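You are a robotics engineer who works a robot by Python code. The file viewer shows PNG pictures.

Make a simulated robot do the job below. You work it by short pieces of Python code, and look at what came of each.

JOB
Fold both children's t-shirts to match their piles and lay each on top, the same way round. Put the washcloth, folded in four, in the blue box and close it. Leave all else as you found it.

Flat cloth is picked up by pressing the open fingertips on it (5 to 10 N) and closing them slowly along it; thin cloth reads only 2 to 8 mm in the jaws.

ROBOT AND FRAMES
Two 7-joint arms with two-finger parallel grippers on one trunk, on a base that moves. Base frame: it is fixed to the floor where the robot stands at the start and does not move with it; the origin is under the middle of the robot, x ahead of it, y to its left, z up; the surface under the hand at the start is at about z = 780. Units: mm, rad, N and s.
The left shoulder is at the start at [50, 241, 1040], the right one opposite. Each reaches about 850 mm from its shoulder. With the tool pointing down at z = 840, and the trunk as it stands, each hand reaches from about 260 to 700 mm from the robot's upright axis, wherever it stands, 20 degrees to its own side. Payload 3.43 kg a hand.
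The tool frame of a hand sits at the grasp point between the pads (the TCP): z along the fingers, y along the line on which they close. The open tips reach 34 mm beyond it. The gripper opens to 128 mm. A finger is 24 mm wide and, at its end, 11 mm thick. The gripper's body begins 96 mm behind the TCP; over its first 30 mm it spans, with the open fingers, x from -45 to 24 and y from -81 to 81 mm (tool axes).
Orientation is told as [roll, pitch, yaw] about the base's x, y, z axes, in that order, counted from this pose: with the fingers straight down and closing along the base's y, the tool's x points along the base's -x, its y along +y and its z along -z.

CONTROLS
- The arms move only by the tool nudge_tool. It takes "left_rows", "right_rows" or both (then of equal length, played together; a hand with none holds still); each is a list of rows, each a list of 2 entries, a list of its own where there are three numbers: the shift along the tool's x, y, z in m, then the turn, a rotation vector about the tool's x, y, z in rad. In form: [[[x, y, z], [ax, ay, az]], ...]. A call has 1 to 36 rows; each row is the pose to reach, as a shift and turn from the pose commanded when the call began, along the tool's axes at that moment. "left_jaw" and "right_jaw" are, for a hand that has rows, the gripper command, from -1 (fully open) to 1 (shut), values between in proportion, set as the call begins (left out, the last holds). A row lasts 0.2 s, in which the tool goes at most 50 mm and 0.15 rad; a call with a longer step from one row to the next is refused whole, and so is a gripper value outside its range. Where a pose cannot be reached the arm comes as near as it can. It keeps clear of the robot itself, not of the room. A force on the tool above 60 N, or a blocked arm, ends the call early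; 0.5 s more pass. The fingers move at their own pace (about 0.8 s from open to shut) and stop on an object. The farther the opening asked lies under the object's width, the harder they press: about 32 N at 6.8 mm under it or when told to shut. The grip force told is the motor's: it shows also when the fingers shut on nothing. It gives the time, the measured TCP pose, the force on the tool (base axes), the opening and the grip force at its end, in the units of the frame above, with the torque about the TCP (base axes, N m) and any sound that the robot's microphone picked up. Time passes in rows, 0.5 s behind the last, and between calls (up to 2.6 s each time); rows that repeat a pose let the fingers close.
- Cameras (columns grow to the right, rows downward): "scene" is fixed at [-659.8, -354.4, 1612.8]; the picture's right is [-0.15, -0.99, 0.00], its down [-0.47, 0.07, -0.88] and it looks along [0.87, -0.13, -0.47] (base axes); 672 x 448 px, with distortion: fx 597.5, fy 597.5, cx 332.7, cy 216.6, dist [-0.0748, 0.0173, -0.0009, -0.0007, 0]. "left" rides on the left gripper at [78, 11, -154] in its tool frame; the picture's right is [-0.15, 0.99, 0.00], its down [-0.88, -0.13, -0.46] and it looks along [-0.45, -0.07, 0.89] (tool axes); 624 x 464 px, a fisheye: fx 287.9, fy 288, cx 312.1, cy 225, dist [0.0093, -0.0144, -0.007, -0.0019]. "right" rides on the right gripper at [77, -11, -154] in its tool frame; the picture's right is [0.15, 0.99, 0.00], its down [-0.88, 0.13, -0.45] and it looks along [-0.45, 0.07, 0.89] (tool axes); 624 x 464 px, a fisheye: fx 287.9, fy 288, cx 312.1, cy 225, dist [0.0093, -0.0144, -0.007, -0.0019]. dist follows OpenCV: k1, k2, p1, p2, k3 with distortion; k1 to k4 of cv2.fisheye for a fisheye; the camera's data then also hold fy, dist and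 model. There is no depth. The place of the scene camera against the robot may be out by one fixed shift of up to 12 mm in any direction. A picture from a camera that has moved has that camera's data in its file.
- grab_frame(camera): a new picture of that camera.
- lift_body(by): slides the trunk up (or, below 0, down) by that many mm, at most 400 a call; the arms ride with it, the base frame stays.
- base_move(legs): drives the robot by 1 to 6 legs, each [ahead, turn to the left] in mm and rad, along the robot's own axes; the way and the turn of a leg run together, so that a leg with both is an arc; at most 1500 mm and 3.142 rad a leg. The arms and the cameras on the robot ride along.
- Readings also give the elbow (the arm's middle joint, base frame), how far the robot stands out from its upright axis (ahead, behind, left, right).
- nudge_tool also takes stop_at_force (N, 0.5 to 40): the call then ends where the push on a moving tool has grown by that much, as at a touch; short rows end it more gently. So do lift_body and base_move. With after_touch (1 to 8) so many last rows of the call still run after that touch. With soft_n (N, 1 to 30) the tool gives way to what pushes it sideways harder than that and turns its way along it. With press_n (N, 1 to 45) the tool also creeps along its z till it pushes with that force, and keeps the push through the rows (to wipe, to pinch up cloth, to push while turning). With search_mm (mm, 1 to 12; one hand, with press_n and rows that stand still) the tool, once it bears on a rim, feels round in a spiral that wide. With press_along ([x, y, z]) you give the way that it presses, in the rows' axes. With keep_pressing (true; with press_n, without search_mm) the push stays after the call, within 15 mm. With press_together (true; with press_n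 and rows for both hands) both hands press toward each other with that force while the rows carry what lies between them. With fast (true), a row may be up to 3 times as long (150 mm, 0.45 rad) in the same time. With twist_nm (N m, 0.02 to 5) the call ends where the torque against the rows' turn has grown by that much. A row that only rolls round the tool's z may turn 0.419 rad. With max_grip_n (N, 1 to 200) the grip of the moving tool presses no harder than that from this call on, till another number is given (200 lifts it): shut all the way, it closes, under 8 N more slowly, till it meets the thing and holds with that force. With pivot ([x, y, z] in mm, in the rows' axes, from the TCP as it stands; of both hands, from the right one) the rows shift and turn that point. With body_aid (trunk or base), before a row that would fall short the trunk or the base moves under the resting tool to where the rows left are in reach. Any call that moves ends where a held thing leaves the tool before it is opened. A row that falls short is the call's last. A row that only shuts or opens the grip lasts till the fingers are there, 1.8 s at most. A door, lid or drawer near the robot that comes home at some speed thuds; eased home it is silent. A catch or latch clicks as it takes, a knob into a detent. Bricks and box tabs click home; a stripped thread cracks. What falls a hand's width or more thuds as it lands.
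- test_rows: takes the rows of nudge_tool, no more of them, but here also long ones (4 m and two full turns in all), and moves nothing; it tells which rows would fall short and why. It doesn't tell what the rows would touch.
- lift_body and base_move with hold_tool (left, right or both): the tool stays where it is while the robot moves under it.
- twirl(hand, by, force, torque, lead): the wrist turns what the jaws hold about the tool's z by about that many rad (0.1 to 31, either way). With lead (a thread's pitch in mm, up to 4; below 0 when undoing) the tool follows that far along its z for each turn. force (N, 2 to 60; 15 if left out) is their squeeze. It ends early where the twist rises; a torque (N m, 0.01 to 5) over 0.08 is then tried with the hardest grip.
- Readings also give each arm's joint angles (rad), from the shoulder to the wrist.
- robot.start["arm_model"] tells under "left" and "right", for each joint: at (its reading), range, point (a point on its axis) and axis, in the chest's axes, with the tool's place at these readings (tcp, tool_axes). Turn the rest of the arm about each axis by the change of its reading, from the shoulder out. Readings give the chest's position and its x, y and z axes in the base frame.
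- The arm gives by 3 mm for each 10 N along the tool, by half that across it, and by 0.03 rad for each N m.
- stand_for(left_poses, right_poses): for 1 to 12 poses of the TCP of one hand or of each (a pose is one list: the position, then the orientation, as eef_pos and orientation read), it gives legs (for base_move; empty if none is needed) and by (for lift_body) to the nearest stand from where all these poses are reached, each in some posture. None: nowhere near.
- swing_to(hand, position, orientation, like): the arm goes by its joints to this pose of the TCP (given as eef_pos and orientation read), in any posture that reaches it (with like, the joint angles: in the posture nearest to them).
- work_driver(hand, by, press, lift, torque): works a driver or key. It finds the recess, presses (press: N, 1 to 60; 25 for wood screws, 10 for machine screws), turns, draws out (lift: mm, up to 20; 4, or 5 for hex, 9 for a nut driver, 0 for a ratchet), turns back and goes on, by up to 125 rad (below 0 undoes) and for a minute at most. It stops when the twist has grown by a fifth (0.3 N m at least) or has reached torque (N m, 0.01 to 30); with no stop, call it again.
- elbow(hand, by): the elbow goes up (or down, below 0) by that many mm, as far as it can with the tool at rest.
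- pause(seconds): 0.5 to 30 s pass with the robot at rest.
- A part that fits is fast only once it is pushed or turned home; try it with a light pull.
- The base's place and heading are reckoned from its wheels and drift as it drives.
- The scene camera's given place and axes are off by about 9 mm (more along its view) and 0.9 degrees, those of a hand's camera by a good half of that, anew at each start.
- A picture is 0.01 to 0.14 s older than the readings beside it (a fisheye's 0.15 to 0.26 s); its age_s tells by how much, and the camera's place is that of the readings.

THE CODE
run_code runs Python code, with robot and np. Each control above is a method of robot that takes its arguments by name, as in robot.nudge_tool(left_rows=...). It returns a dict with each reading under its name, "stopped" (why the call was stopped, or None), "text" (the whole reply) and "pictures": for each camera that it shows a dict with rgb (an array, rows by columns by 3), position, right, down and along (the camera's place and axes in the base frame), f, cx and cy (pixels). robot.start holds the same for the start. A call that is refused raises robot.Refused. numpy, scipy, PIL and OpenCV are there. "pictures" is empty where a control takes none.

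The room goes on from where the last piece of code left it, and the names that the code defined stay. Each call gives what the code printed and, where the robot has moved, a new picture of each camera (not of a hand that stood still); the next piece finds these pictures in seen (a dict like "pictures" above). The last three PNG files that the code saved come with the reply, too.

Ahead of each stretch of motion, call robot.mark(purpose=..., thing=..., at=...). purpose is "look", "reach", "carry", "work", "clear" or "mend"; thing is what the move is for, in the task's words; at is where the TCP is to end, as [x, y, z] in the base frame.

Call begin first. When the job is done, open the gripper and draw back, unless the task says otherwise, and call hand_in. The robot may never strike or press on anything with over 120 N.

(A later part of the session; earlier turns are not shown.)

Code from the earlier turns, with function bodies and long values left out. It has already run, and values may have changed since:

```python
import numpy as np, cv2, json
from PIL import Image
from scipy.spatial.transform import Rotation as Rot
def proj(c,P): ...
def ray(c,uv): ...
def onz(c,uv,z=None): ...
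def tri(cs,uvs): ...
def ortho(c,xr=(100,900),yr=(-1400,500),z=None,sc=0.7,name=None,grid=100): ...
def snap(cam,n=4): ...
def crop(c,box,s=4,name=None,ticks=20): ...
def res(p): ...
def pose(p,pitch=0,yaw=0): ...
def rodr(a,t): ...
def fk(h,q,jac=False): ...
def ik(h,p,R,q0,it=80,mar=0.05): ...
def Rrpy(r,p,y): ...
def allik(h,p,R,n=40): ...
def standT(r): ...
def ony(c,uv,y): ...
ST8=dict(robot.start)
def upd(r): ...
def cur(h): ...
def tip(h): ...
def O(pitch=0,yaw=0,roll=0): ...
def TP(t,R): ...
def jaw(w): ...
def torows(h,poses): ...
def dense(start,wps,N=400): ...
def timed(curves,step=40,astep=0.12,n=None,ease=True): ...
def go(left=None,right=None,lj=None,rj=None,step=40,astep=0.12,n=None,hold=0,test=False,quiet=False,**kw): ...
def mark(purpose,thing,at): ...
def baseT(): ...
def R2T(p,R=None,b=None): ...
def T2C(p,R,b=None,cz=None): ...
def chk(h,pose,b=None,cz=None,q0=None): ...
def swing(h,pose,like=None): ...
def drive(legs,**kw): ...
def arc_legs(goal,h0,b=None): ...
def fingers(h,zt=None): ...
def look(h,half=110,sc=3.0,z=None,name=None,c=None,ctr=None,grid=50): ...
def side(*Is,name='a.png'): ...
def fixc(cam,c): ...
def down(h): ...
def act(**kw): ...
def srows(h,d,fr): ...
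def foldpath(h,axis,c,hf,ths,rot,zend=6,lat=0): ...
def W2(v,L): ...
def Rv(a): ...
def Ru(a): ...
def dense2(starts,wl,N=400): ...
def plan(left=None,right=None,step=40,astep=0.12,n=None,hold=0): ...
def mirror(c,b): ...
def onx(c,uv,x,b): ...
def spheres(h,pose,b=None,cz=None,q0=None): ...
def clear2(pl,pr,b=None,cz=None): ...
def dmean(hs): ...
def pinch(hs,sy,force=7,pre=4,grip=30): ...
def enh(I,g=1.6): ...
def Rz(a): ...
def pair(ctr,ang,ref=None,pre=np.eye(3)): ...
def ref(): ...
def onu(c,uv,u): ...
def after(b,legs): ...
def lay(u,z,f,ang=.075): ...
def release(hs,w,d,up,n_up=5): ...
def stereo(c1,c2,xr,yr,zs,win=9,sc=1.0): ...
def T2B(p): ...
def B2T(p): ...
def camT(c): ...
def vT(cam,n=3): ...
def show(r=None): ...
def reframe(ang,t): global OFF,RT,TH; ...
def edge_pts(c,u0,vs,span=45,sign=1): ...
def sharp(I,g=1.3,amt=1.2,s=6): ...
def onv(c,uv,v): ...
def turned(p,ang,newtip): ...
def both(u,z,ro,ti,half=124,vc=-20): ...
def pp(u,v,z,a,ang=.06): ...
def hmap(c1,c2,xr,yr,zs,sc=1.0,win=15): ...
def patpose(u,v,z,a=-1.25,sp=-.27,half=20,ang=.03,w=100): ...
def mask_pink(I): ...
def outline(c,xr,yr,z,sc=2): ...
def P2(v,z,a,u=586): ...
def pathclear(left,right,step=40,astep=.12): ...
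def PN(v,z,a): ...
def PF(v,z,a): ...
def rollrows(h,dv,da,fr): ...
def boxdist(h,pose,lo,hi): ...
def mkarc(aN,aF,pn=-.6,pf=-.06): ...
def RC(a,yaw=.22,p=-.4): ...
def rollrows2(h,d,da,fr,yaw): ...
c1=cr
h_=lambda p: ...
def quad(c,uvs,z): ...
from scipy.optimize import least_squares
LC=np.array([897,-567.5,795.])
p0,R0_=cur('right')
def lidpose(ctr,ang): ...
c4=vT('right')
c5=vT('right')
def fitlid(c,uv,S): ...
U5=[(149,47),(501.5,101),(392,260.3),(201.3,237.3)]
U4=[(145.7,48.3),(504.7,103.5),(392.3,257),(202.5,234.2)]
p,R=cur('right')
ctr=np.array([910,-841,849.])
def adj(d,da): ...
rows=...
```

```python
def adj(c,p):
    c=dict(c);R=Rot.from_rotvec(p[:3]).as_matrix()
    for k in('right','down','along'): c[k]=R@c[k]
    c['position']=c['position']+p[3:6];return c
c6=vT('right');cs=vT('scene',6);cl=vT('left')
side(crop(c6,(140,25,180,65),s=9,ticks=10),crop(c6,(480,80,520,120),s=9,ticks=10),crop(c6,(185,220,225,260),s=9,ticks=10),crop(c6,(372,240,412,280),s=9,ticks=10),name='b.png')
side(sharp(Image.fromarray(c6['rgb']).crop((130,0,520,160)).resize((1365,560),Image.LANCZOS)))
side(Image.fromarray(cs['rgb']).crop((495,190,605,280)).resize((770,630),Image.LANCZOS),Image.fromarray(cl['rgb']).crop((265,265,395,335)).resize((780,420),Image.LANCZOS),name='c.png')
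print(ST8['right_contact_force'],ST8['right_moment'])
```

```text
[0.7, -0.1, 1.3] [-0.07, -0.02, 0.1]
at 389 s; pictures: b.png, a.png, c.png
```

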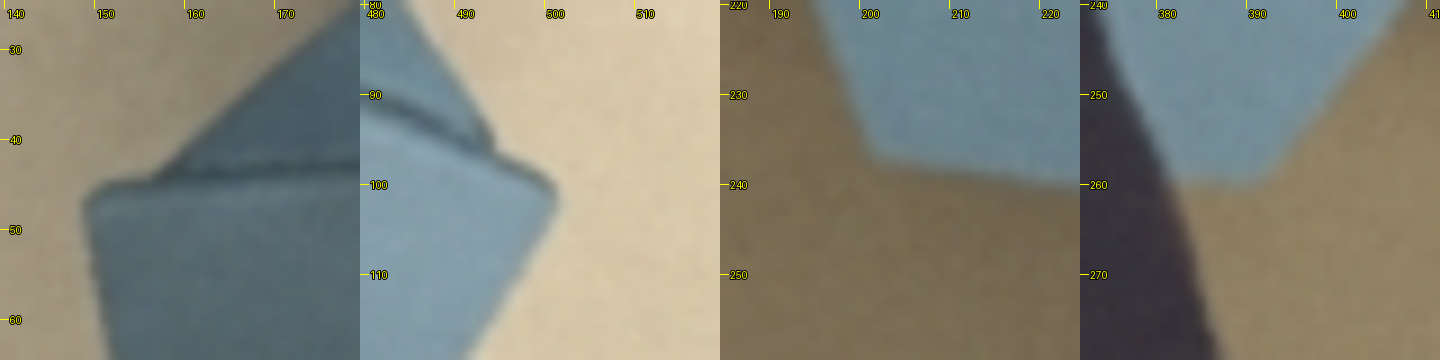

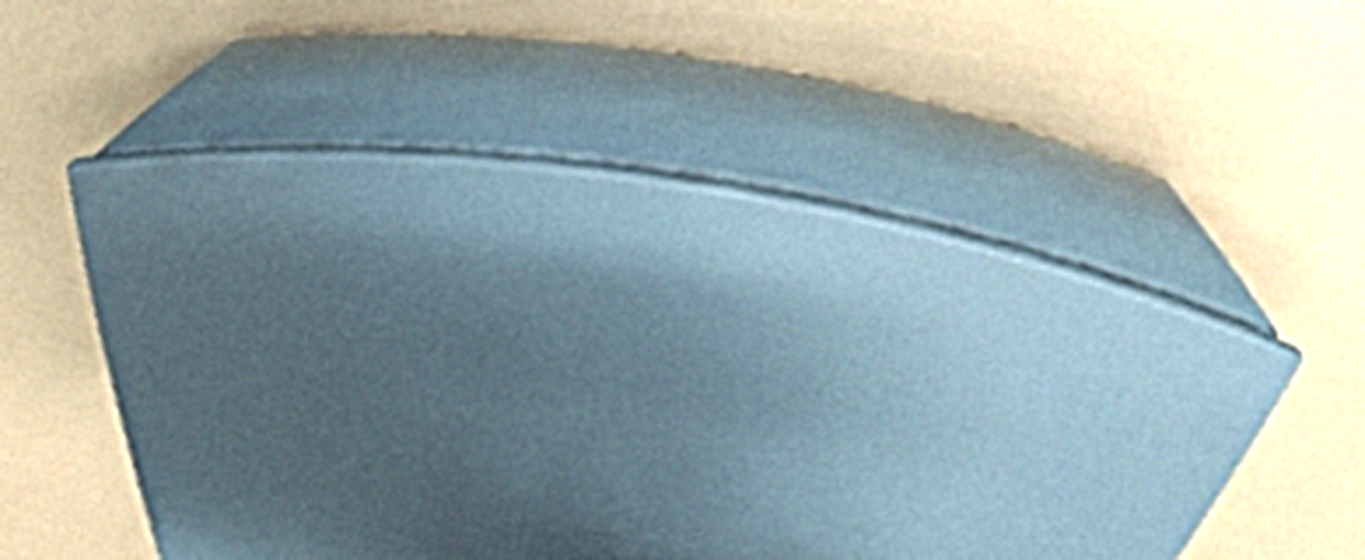

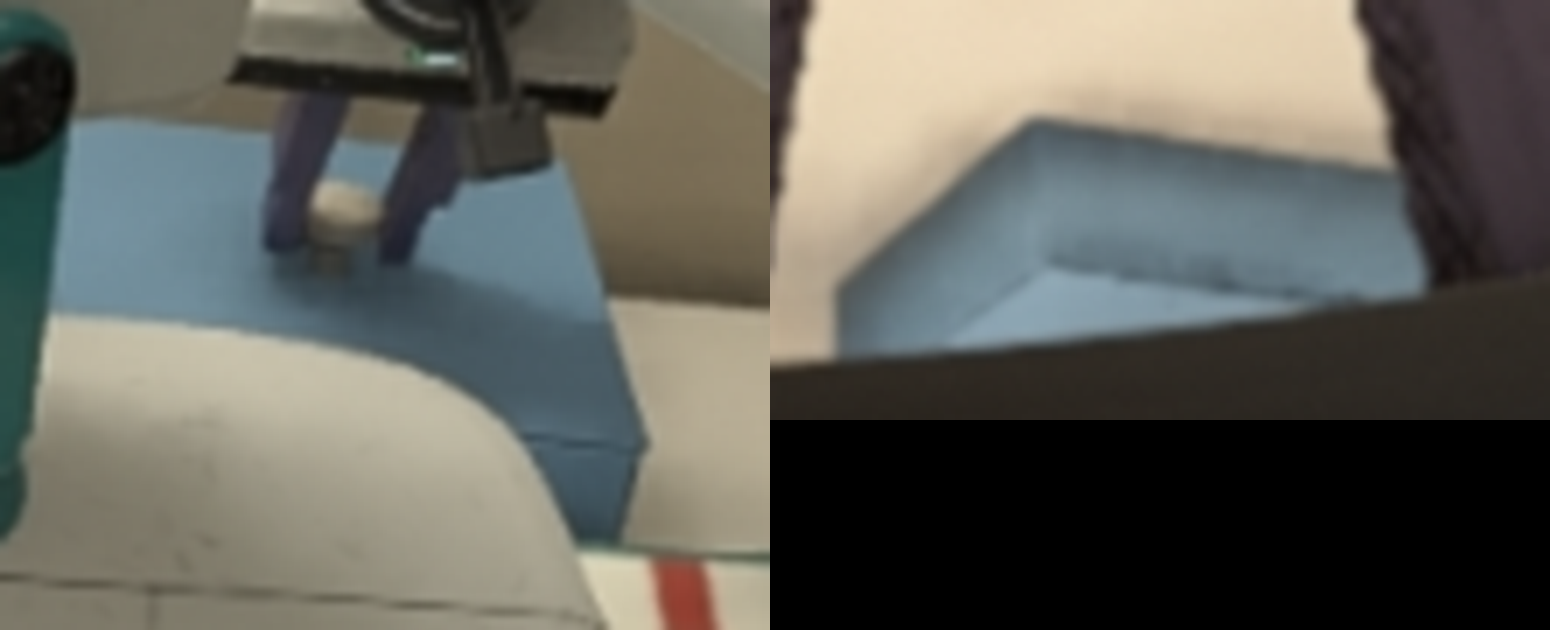

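```python
U6=[(148.3,47),(502,101.5),(392.2,260),(201.3,237)]
for S in(198,200,202): fitlid(c6,U6,S)
print('box bottom now',[onz(c6,p,780)[0].round(1) for p in[(130+234/3.5,41/3.5),(130+1167/3.5,180/3.5)]])
def edge_line(c,z,vs,u0,span=14):
    out=[]
    for v in vs:
        us=np.arange(u0-span,u0+span,.25);uv=proj(c,np.stack([us,np.full_like(us,v),np.full_like(us,z)],-1)).astype(np.float32)
        g=cv2.remap(c['rgb'],uv[None,:,0],uv[None,:,1],cv2.INTER_LINEAR)[0].astype(float);s=g[:,0]-g[:,2]
        i=np.argmax(s<(s[:8].mean()+s[-8:].mean())/2);out.append(us[i])
    return np.round(out,1)
for c in(c1,c4,c5,c6): print(edge_line(c,780.,[-760,-800,-840,-880,-920],807))
side(*[ortho(c,(785,830),(-960,-725),z=780,sc=3,grid=25).rotate(90,expand=True) for c in(c1,c4,c5,c6)])
```

```text
S 198 ctr [ 905.2 -840.   850.8] rot [0.004, -0.036, 0.011] res 0.54 corners [[807.3, -940.1, 846.9], [805.1, -742.1, 847.6], [1003.0, -739.9, 854.8], [1005.2, -937.9, 854.1]]
S 200 ctr [ 906.8 -839.9  849.5] rot [0.004, -0.036, 0.011] res 0.54 corners [[807.9, -941.0, 845.6], [805.7, -741.0, 846.2], [1005.6, -738.8, 853.5], [1007.8, -938.8, 852.8]]
S 202 ctr [ 908.4 -839.8  848.2] rot [0.004, -0.036, 0.011] res 0.54 corners [[808.6, -941.9, 844.2], [806.3, -739.9, 844.9], [1008.2, -737.7, 852.2], [1010.4, -939.6, 851.5]]
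box bottom now [array([ 809.6, -938. ,  780. ]), array([ 805.8, -743.4,  780. ])]
[808.8 809.2 809.8 812.2 814.5]
[808.  808.  812.5 813.  813.2]
[808.  808.2 812.5 812.5 814.5]
[807.8 808.  809.  814.  814.5]
at 389 s; pictures: a.png
```

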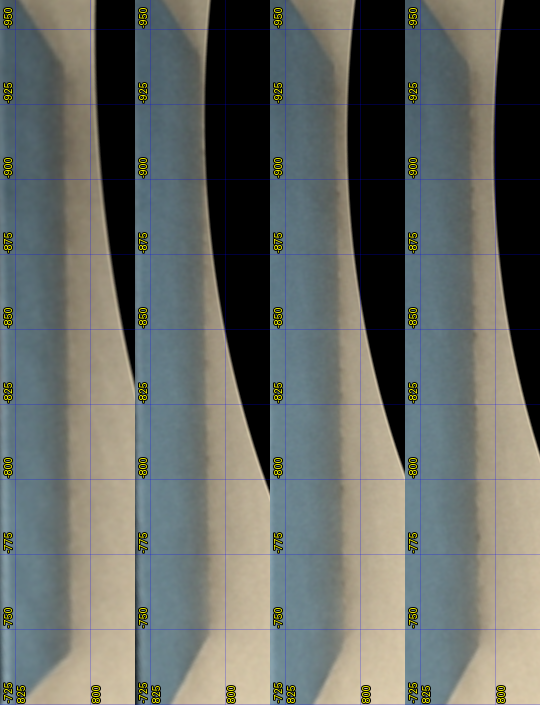

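```python
p,R=cur('right')
mark('mend','lid of the blue box: seat it',p+np.array([-5,0,-4]))
rows=torows('right',[(p+np.array(d),R) for d in[(-2,0,2.5),(-5,-.3,2),(-5,-.3,-1),(-5,-.3,-4),(-5,-.3,-7),(-5,-.3,-10),(-5,-.3,-13),(-5,-.3,-16)]])
r=act(right_rows=rows,stop_at_force=8)
print('lid top',(cur('right')[0]-p0+LC).round(1))
c7=vT('right');cs=vT('scene',6);cl=vT('left')
side(crop(c7,(140,25,180,65),s=9,ticks=10),crop(c7,(480,80,520,120),s=9,ticks=10),crop(c7,(185,220,225,260),s=9,ticks=10),crop(c7,(372,240,412,280),s=9,ticks=10),name='b.png')
side(Image.fromarray(cs['rgb']).crop((495,190,605,280)).resize((770,630),Image.LANCZOS),Image.fromarray(cl['rgb']).crop((265,265,395,335)).resize((780,420),Image.LANCZOS),name='c.png')
```

```text
STOPPED: stopped in row 7 (right hand): the force on the tool changed by as much as was asked; the commanded pose now lies on the row's line, as far along as the tool got
  > stopped in row 7 (right hand): the force on the tool changed by as much as was asked; the commanded pose now lies on the row's line, as far along as the tool got
left tip [ 600.7 -367.8  926.5] rpy [ 0.   -0.45 -0.95] w 48.0 g 0.1 F [-1.4 -1.   0.3] q [ 1.73  1.18 -1.4   2.02  1.84 -1.39 -0.15] elb [ 316.  -80. 1087.]
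right tip [ 906.3 -839.5  858.1] rpy [ 0.   -0.55 -0.  ] w 30.4 g 32.2 F [ 0.2 -0.9 -0.1] q [ 1.6   0.64 -1.54  1.19  1.24 -1.19  0.68] elb [ 511. -999. 1071.]
base [ 167.9  -611.46    0.08] chest z 1061.8 t 391.1
lid top [ 899.3 -838.1  846.7]
at 391 s; pictures: scene, right, b.png, c.png
```

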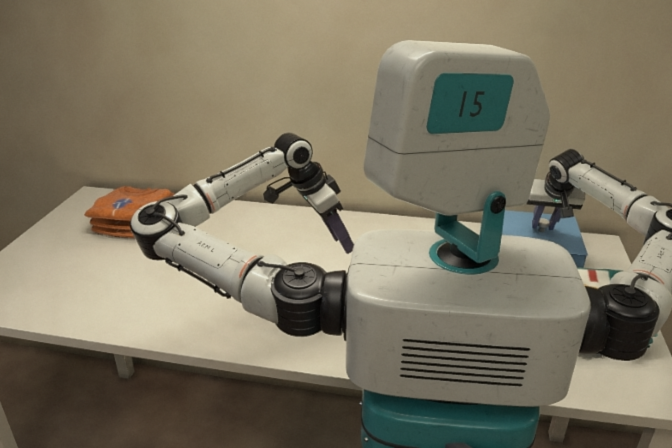

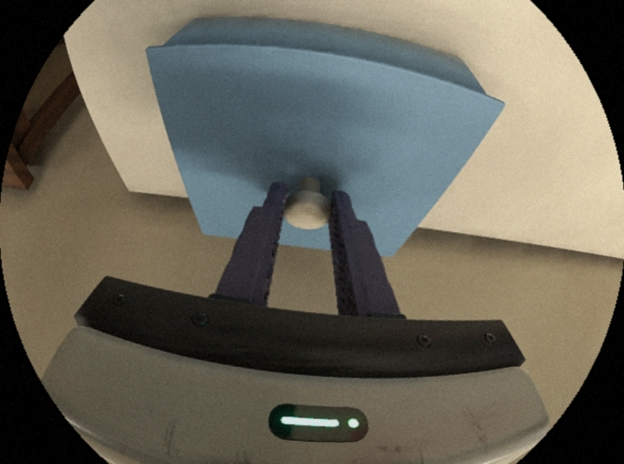

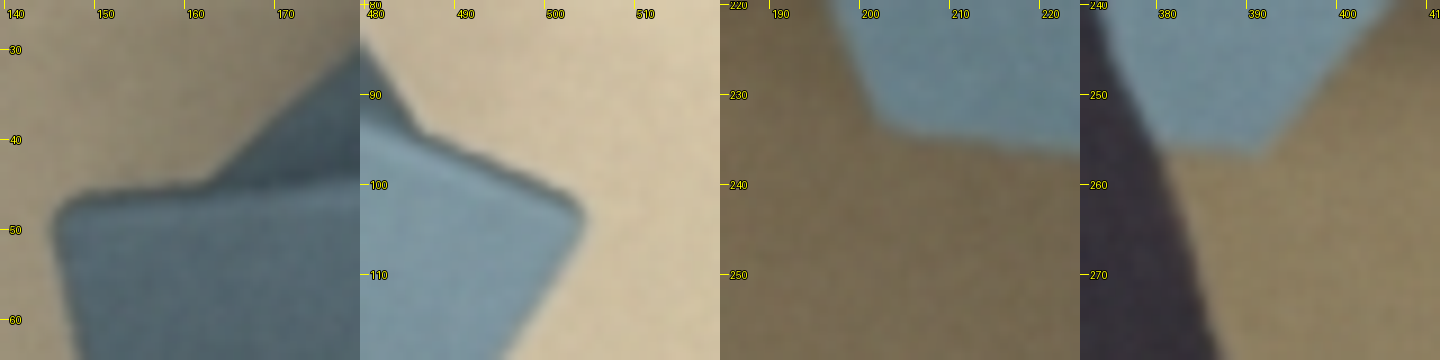

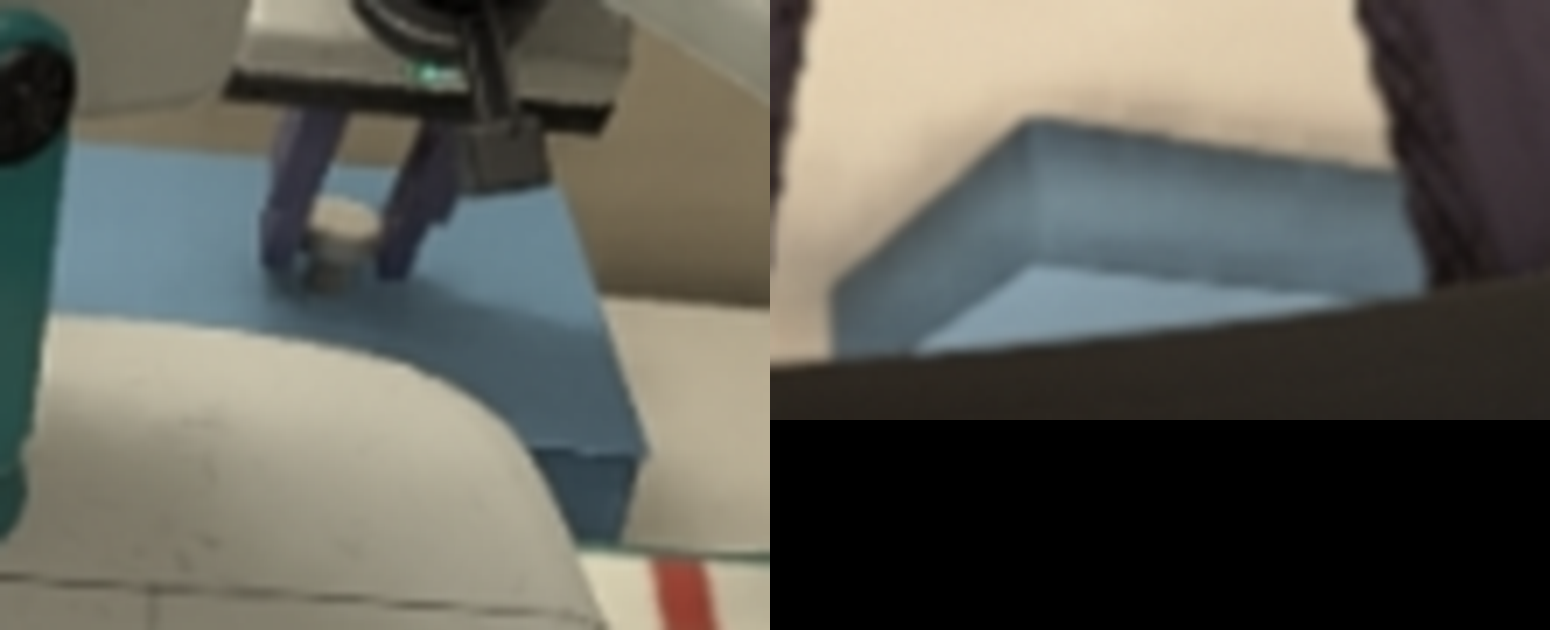

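```python
p,R=cur('right');t=tip('right');z=R[:,2]
mark('clear','lid of the blue box',(610,-800,1020))
poses=[(p,R),(p,R)]+timed([dense((p,R),[TP(t-z*50,R),TP((780,-830,975),O(-.5,0)),TP((625,-800,1000),O(-.35,0))])],40,.12)[0]
r=act(right_rows=torows('right',poses),right_jaw=jaw(70))
cr=vT('right');cs=vT('scene',6);cl=vT('left')
Image.fromarray(cs['rgb']).resize((1344,896),Image.LANCZOS).save('s.png')
sharp(Image.fromarray(cr['rgb']).crop((60,0,520,330)).resize((1380,990),Image.LANCZOS)).save('a.png')
```

```text
left tip [ 600.8 -367.9  926.5] rpy [ 0.   -0.45 -0.95] w 48.0 g 0.2 F [-1.2 -0.8  0.7] q [ 1.73  1.18 -1.4   2.02  1.83 -1.39 -0.15] elb [ 316.  -80. 1088.]
right tip [ 624.6 -800.5 1000.5] rpy [ 0.   -0.35 -0.01] w 69.4 g 0.1 F [ 0.4 -0.4 -0.1] q [ 1.95  0.9  -1.33  2.04  1.69 -1.81  1.23] elb [  446. -1066.  1143.]
base [ 167.9  -611.46    0.08] chest z 1062.7 t 394.5
at 395 s; pictures: scene, right, s.png, a.png
```

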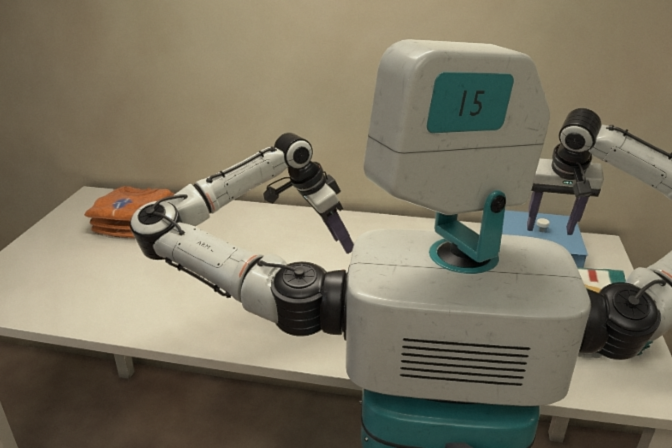

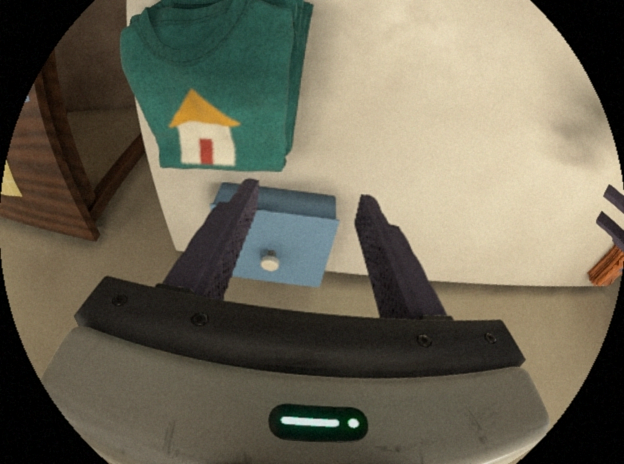

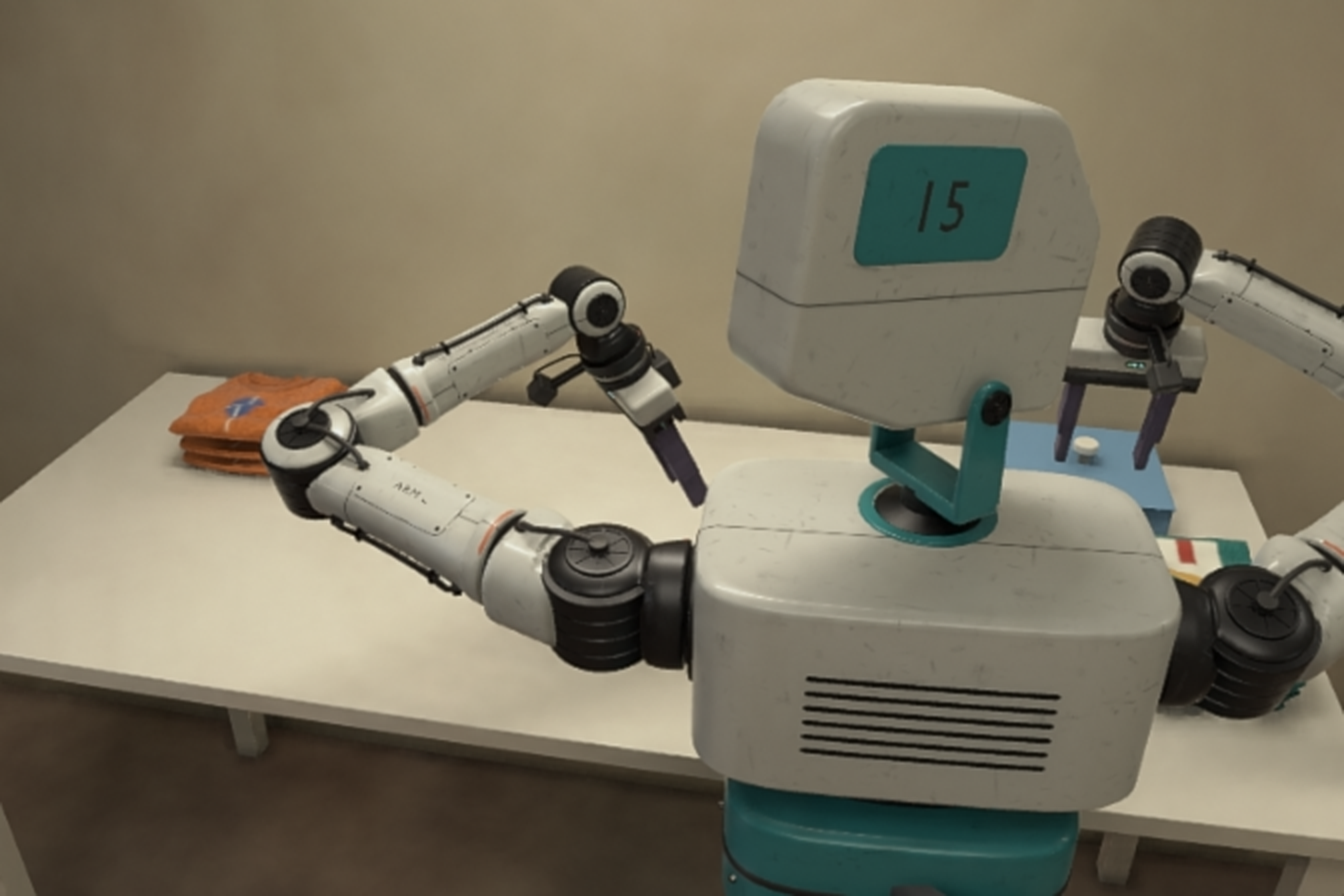

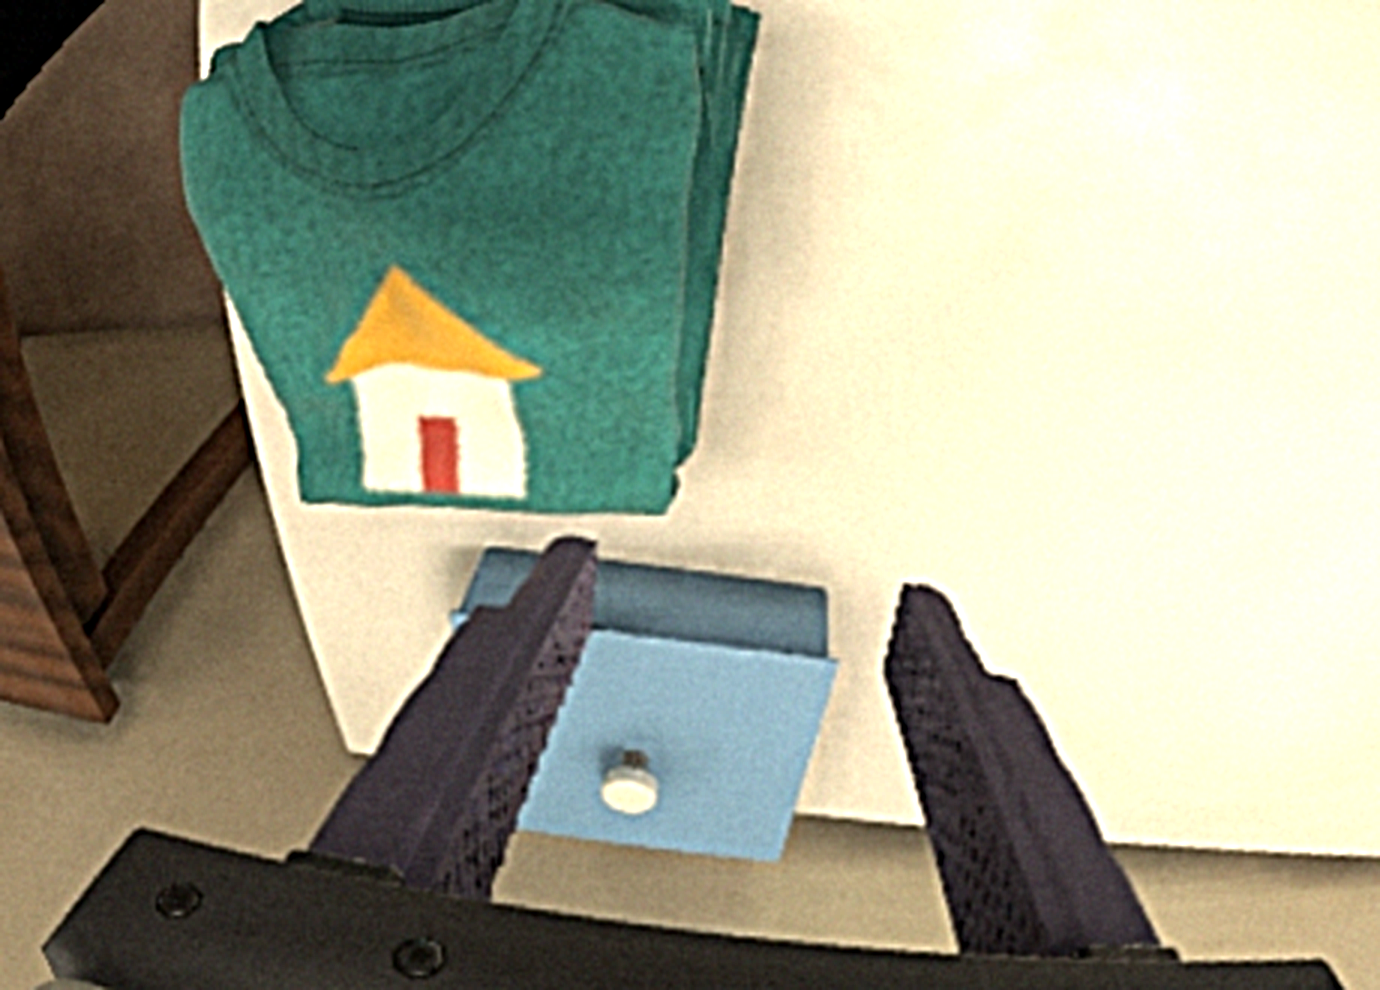

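```python
side(ortho(cr,(470,1040),(-1080,-700),z=843,sc=1.5,grid=50),Image.fromarray(cl['rgb']).crop((265,265,395,335)).resize((780,420),Image.LANCZOS))
side(Image.fromarray(cs['rgb']).crop((70,170,190,250)).resize((840,560),Image.LANCZOS),Image.fromarray(cs['rgb']).crop((495,195,615,275)).resize((840,560),Image.LANCZOS),name='b.png')
```

```text
at 395 s; pictures: a.png, b.png
```

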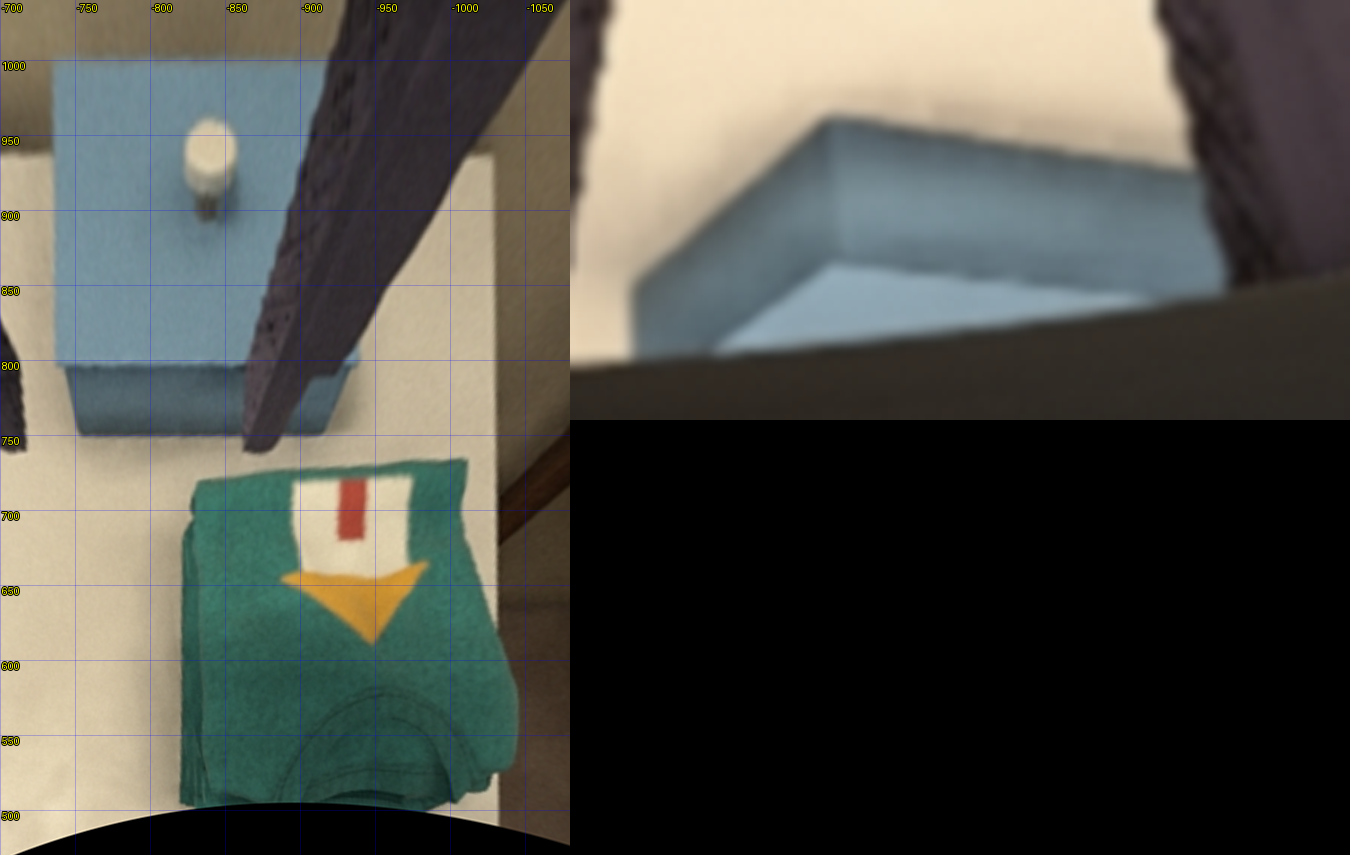

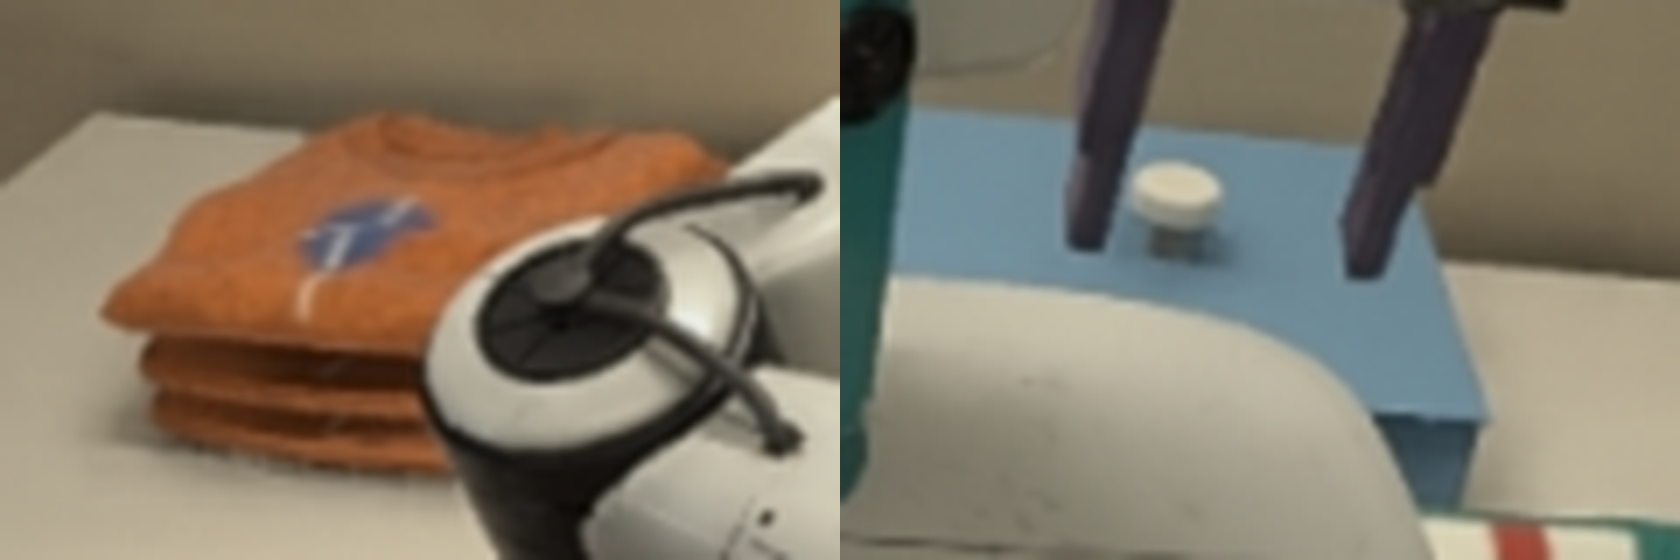

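Request:
hand_in()

```text
Handed in.
```

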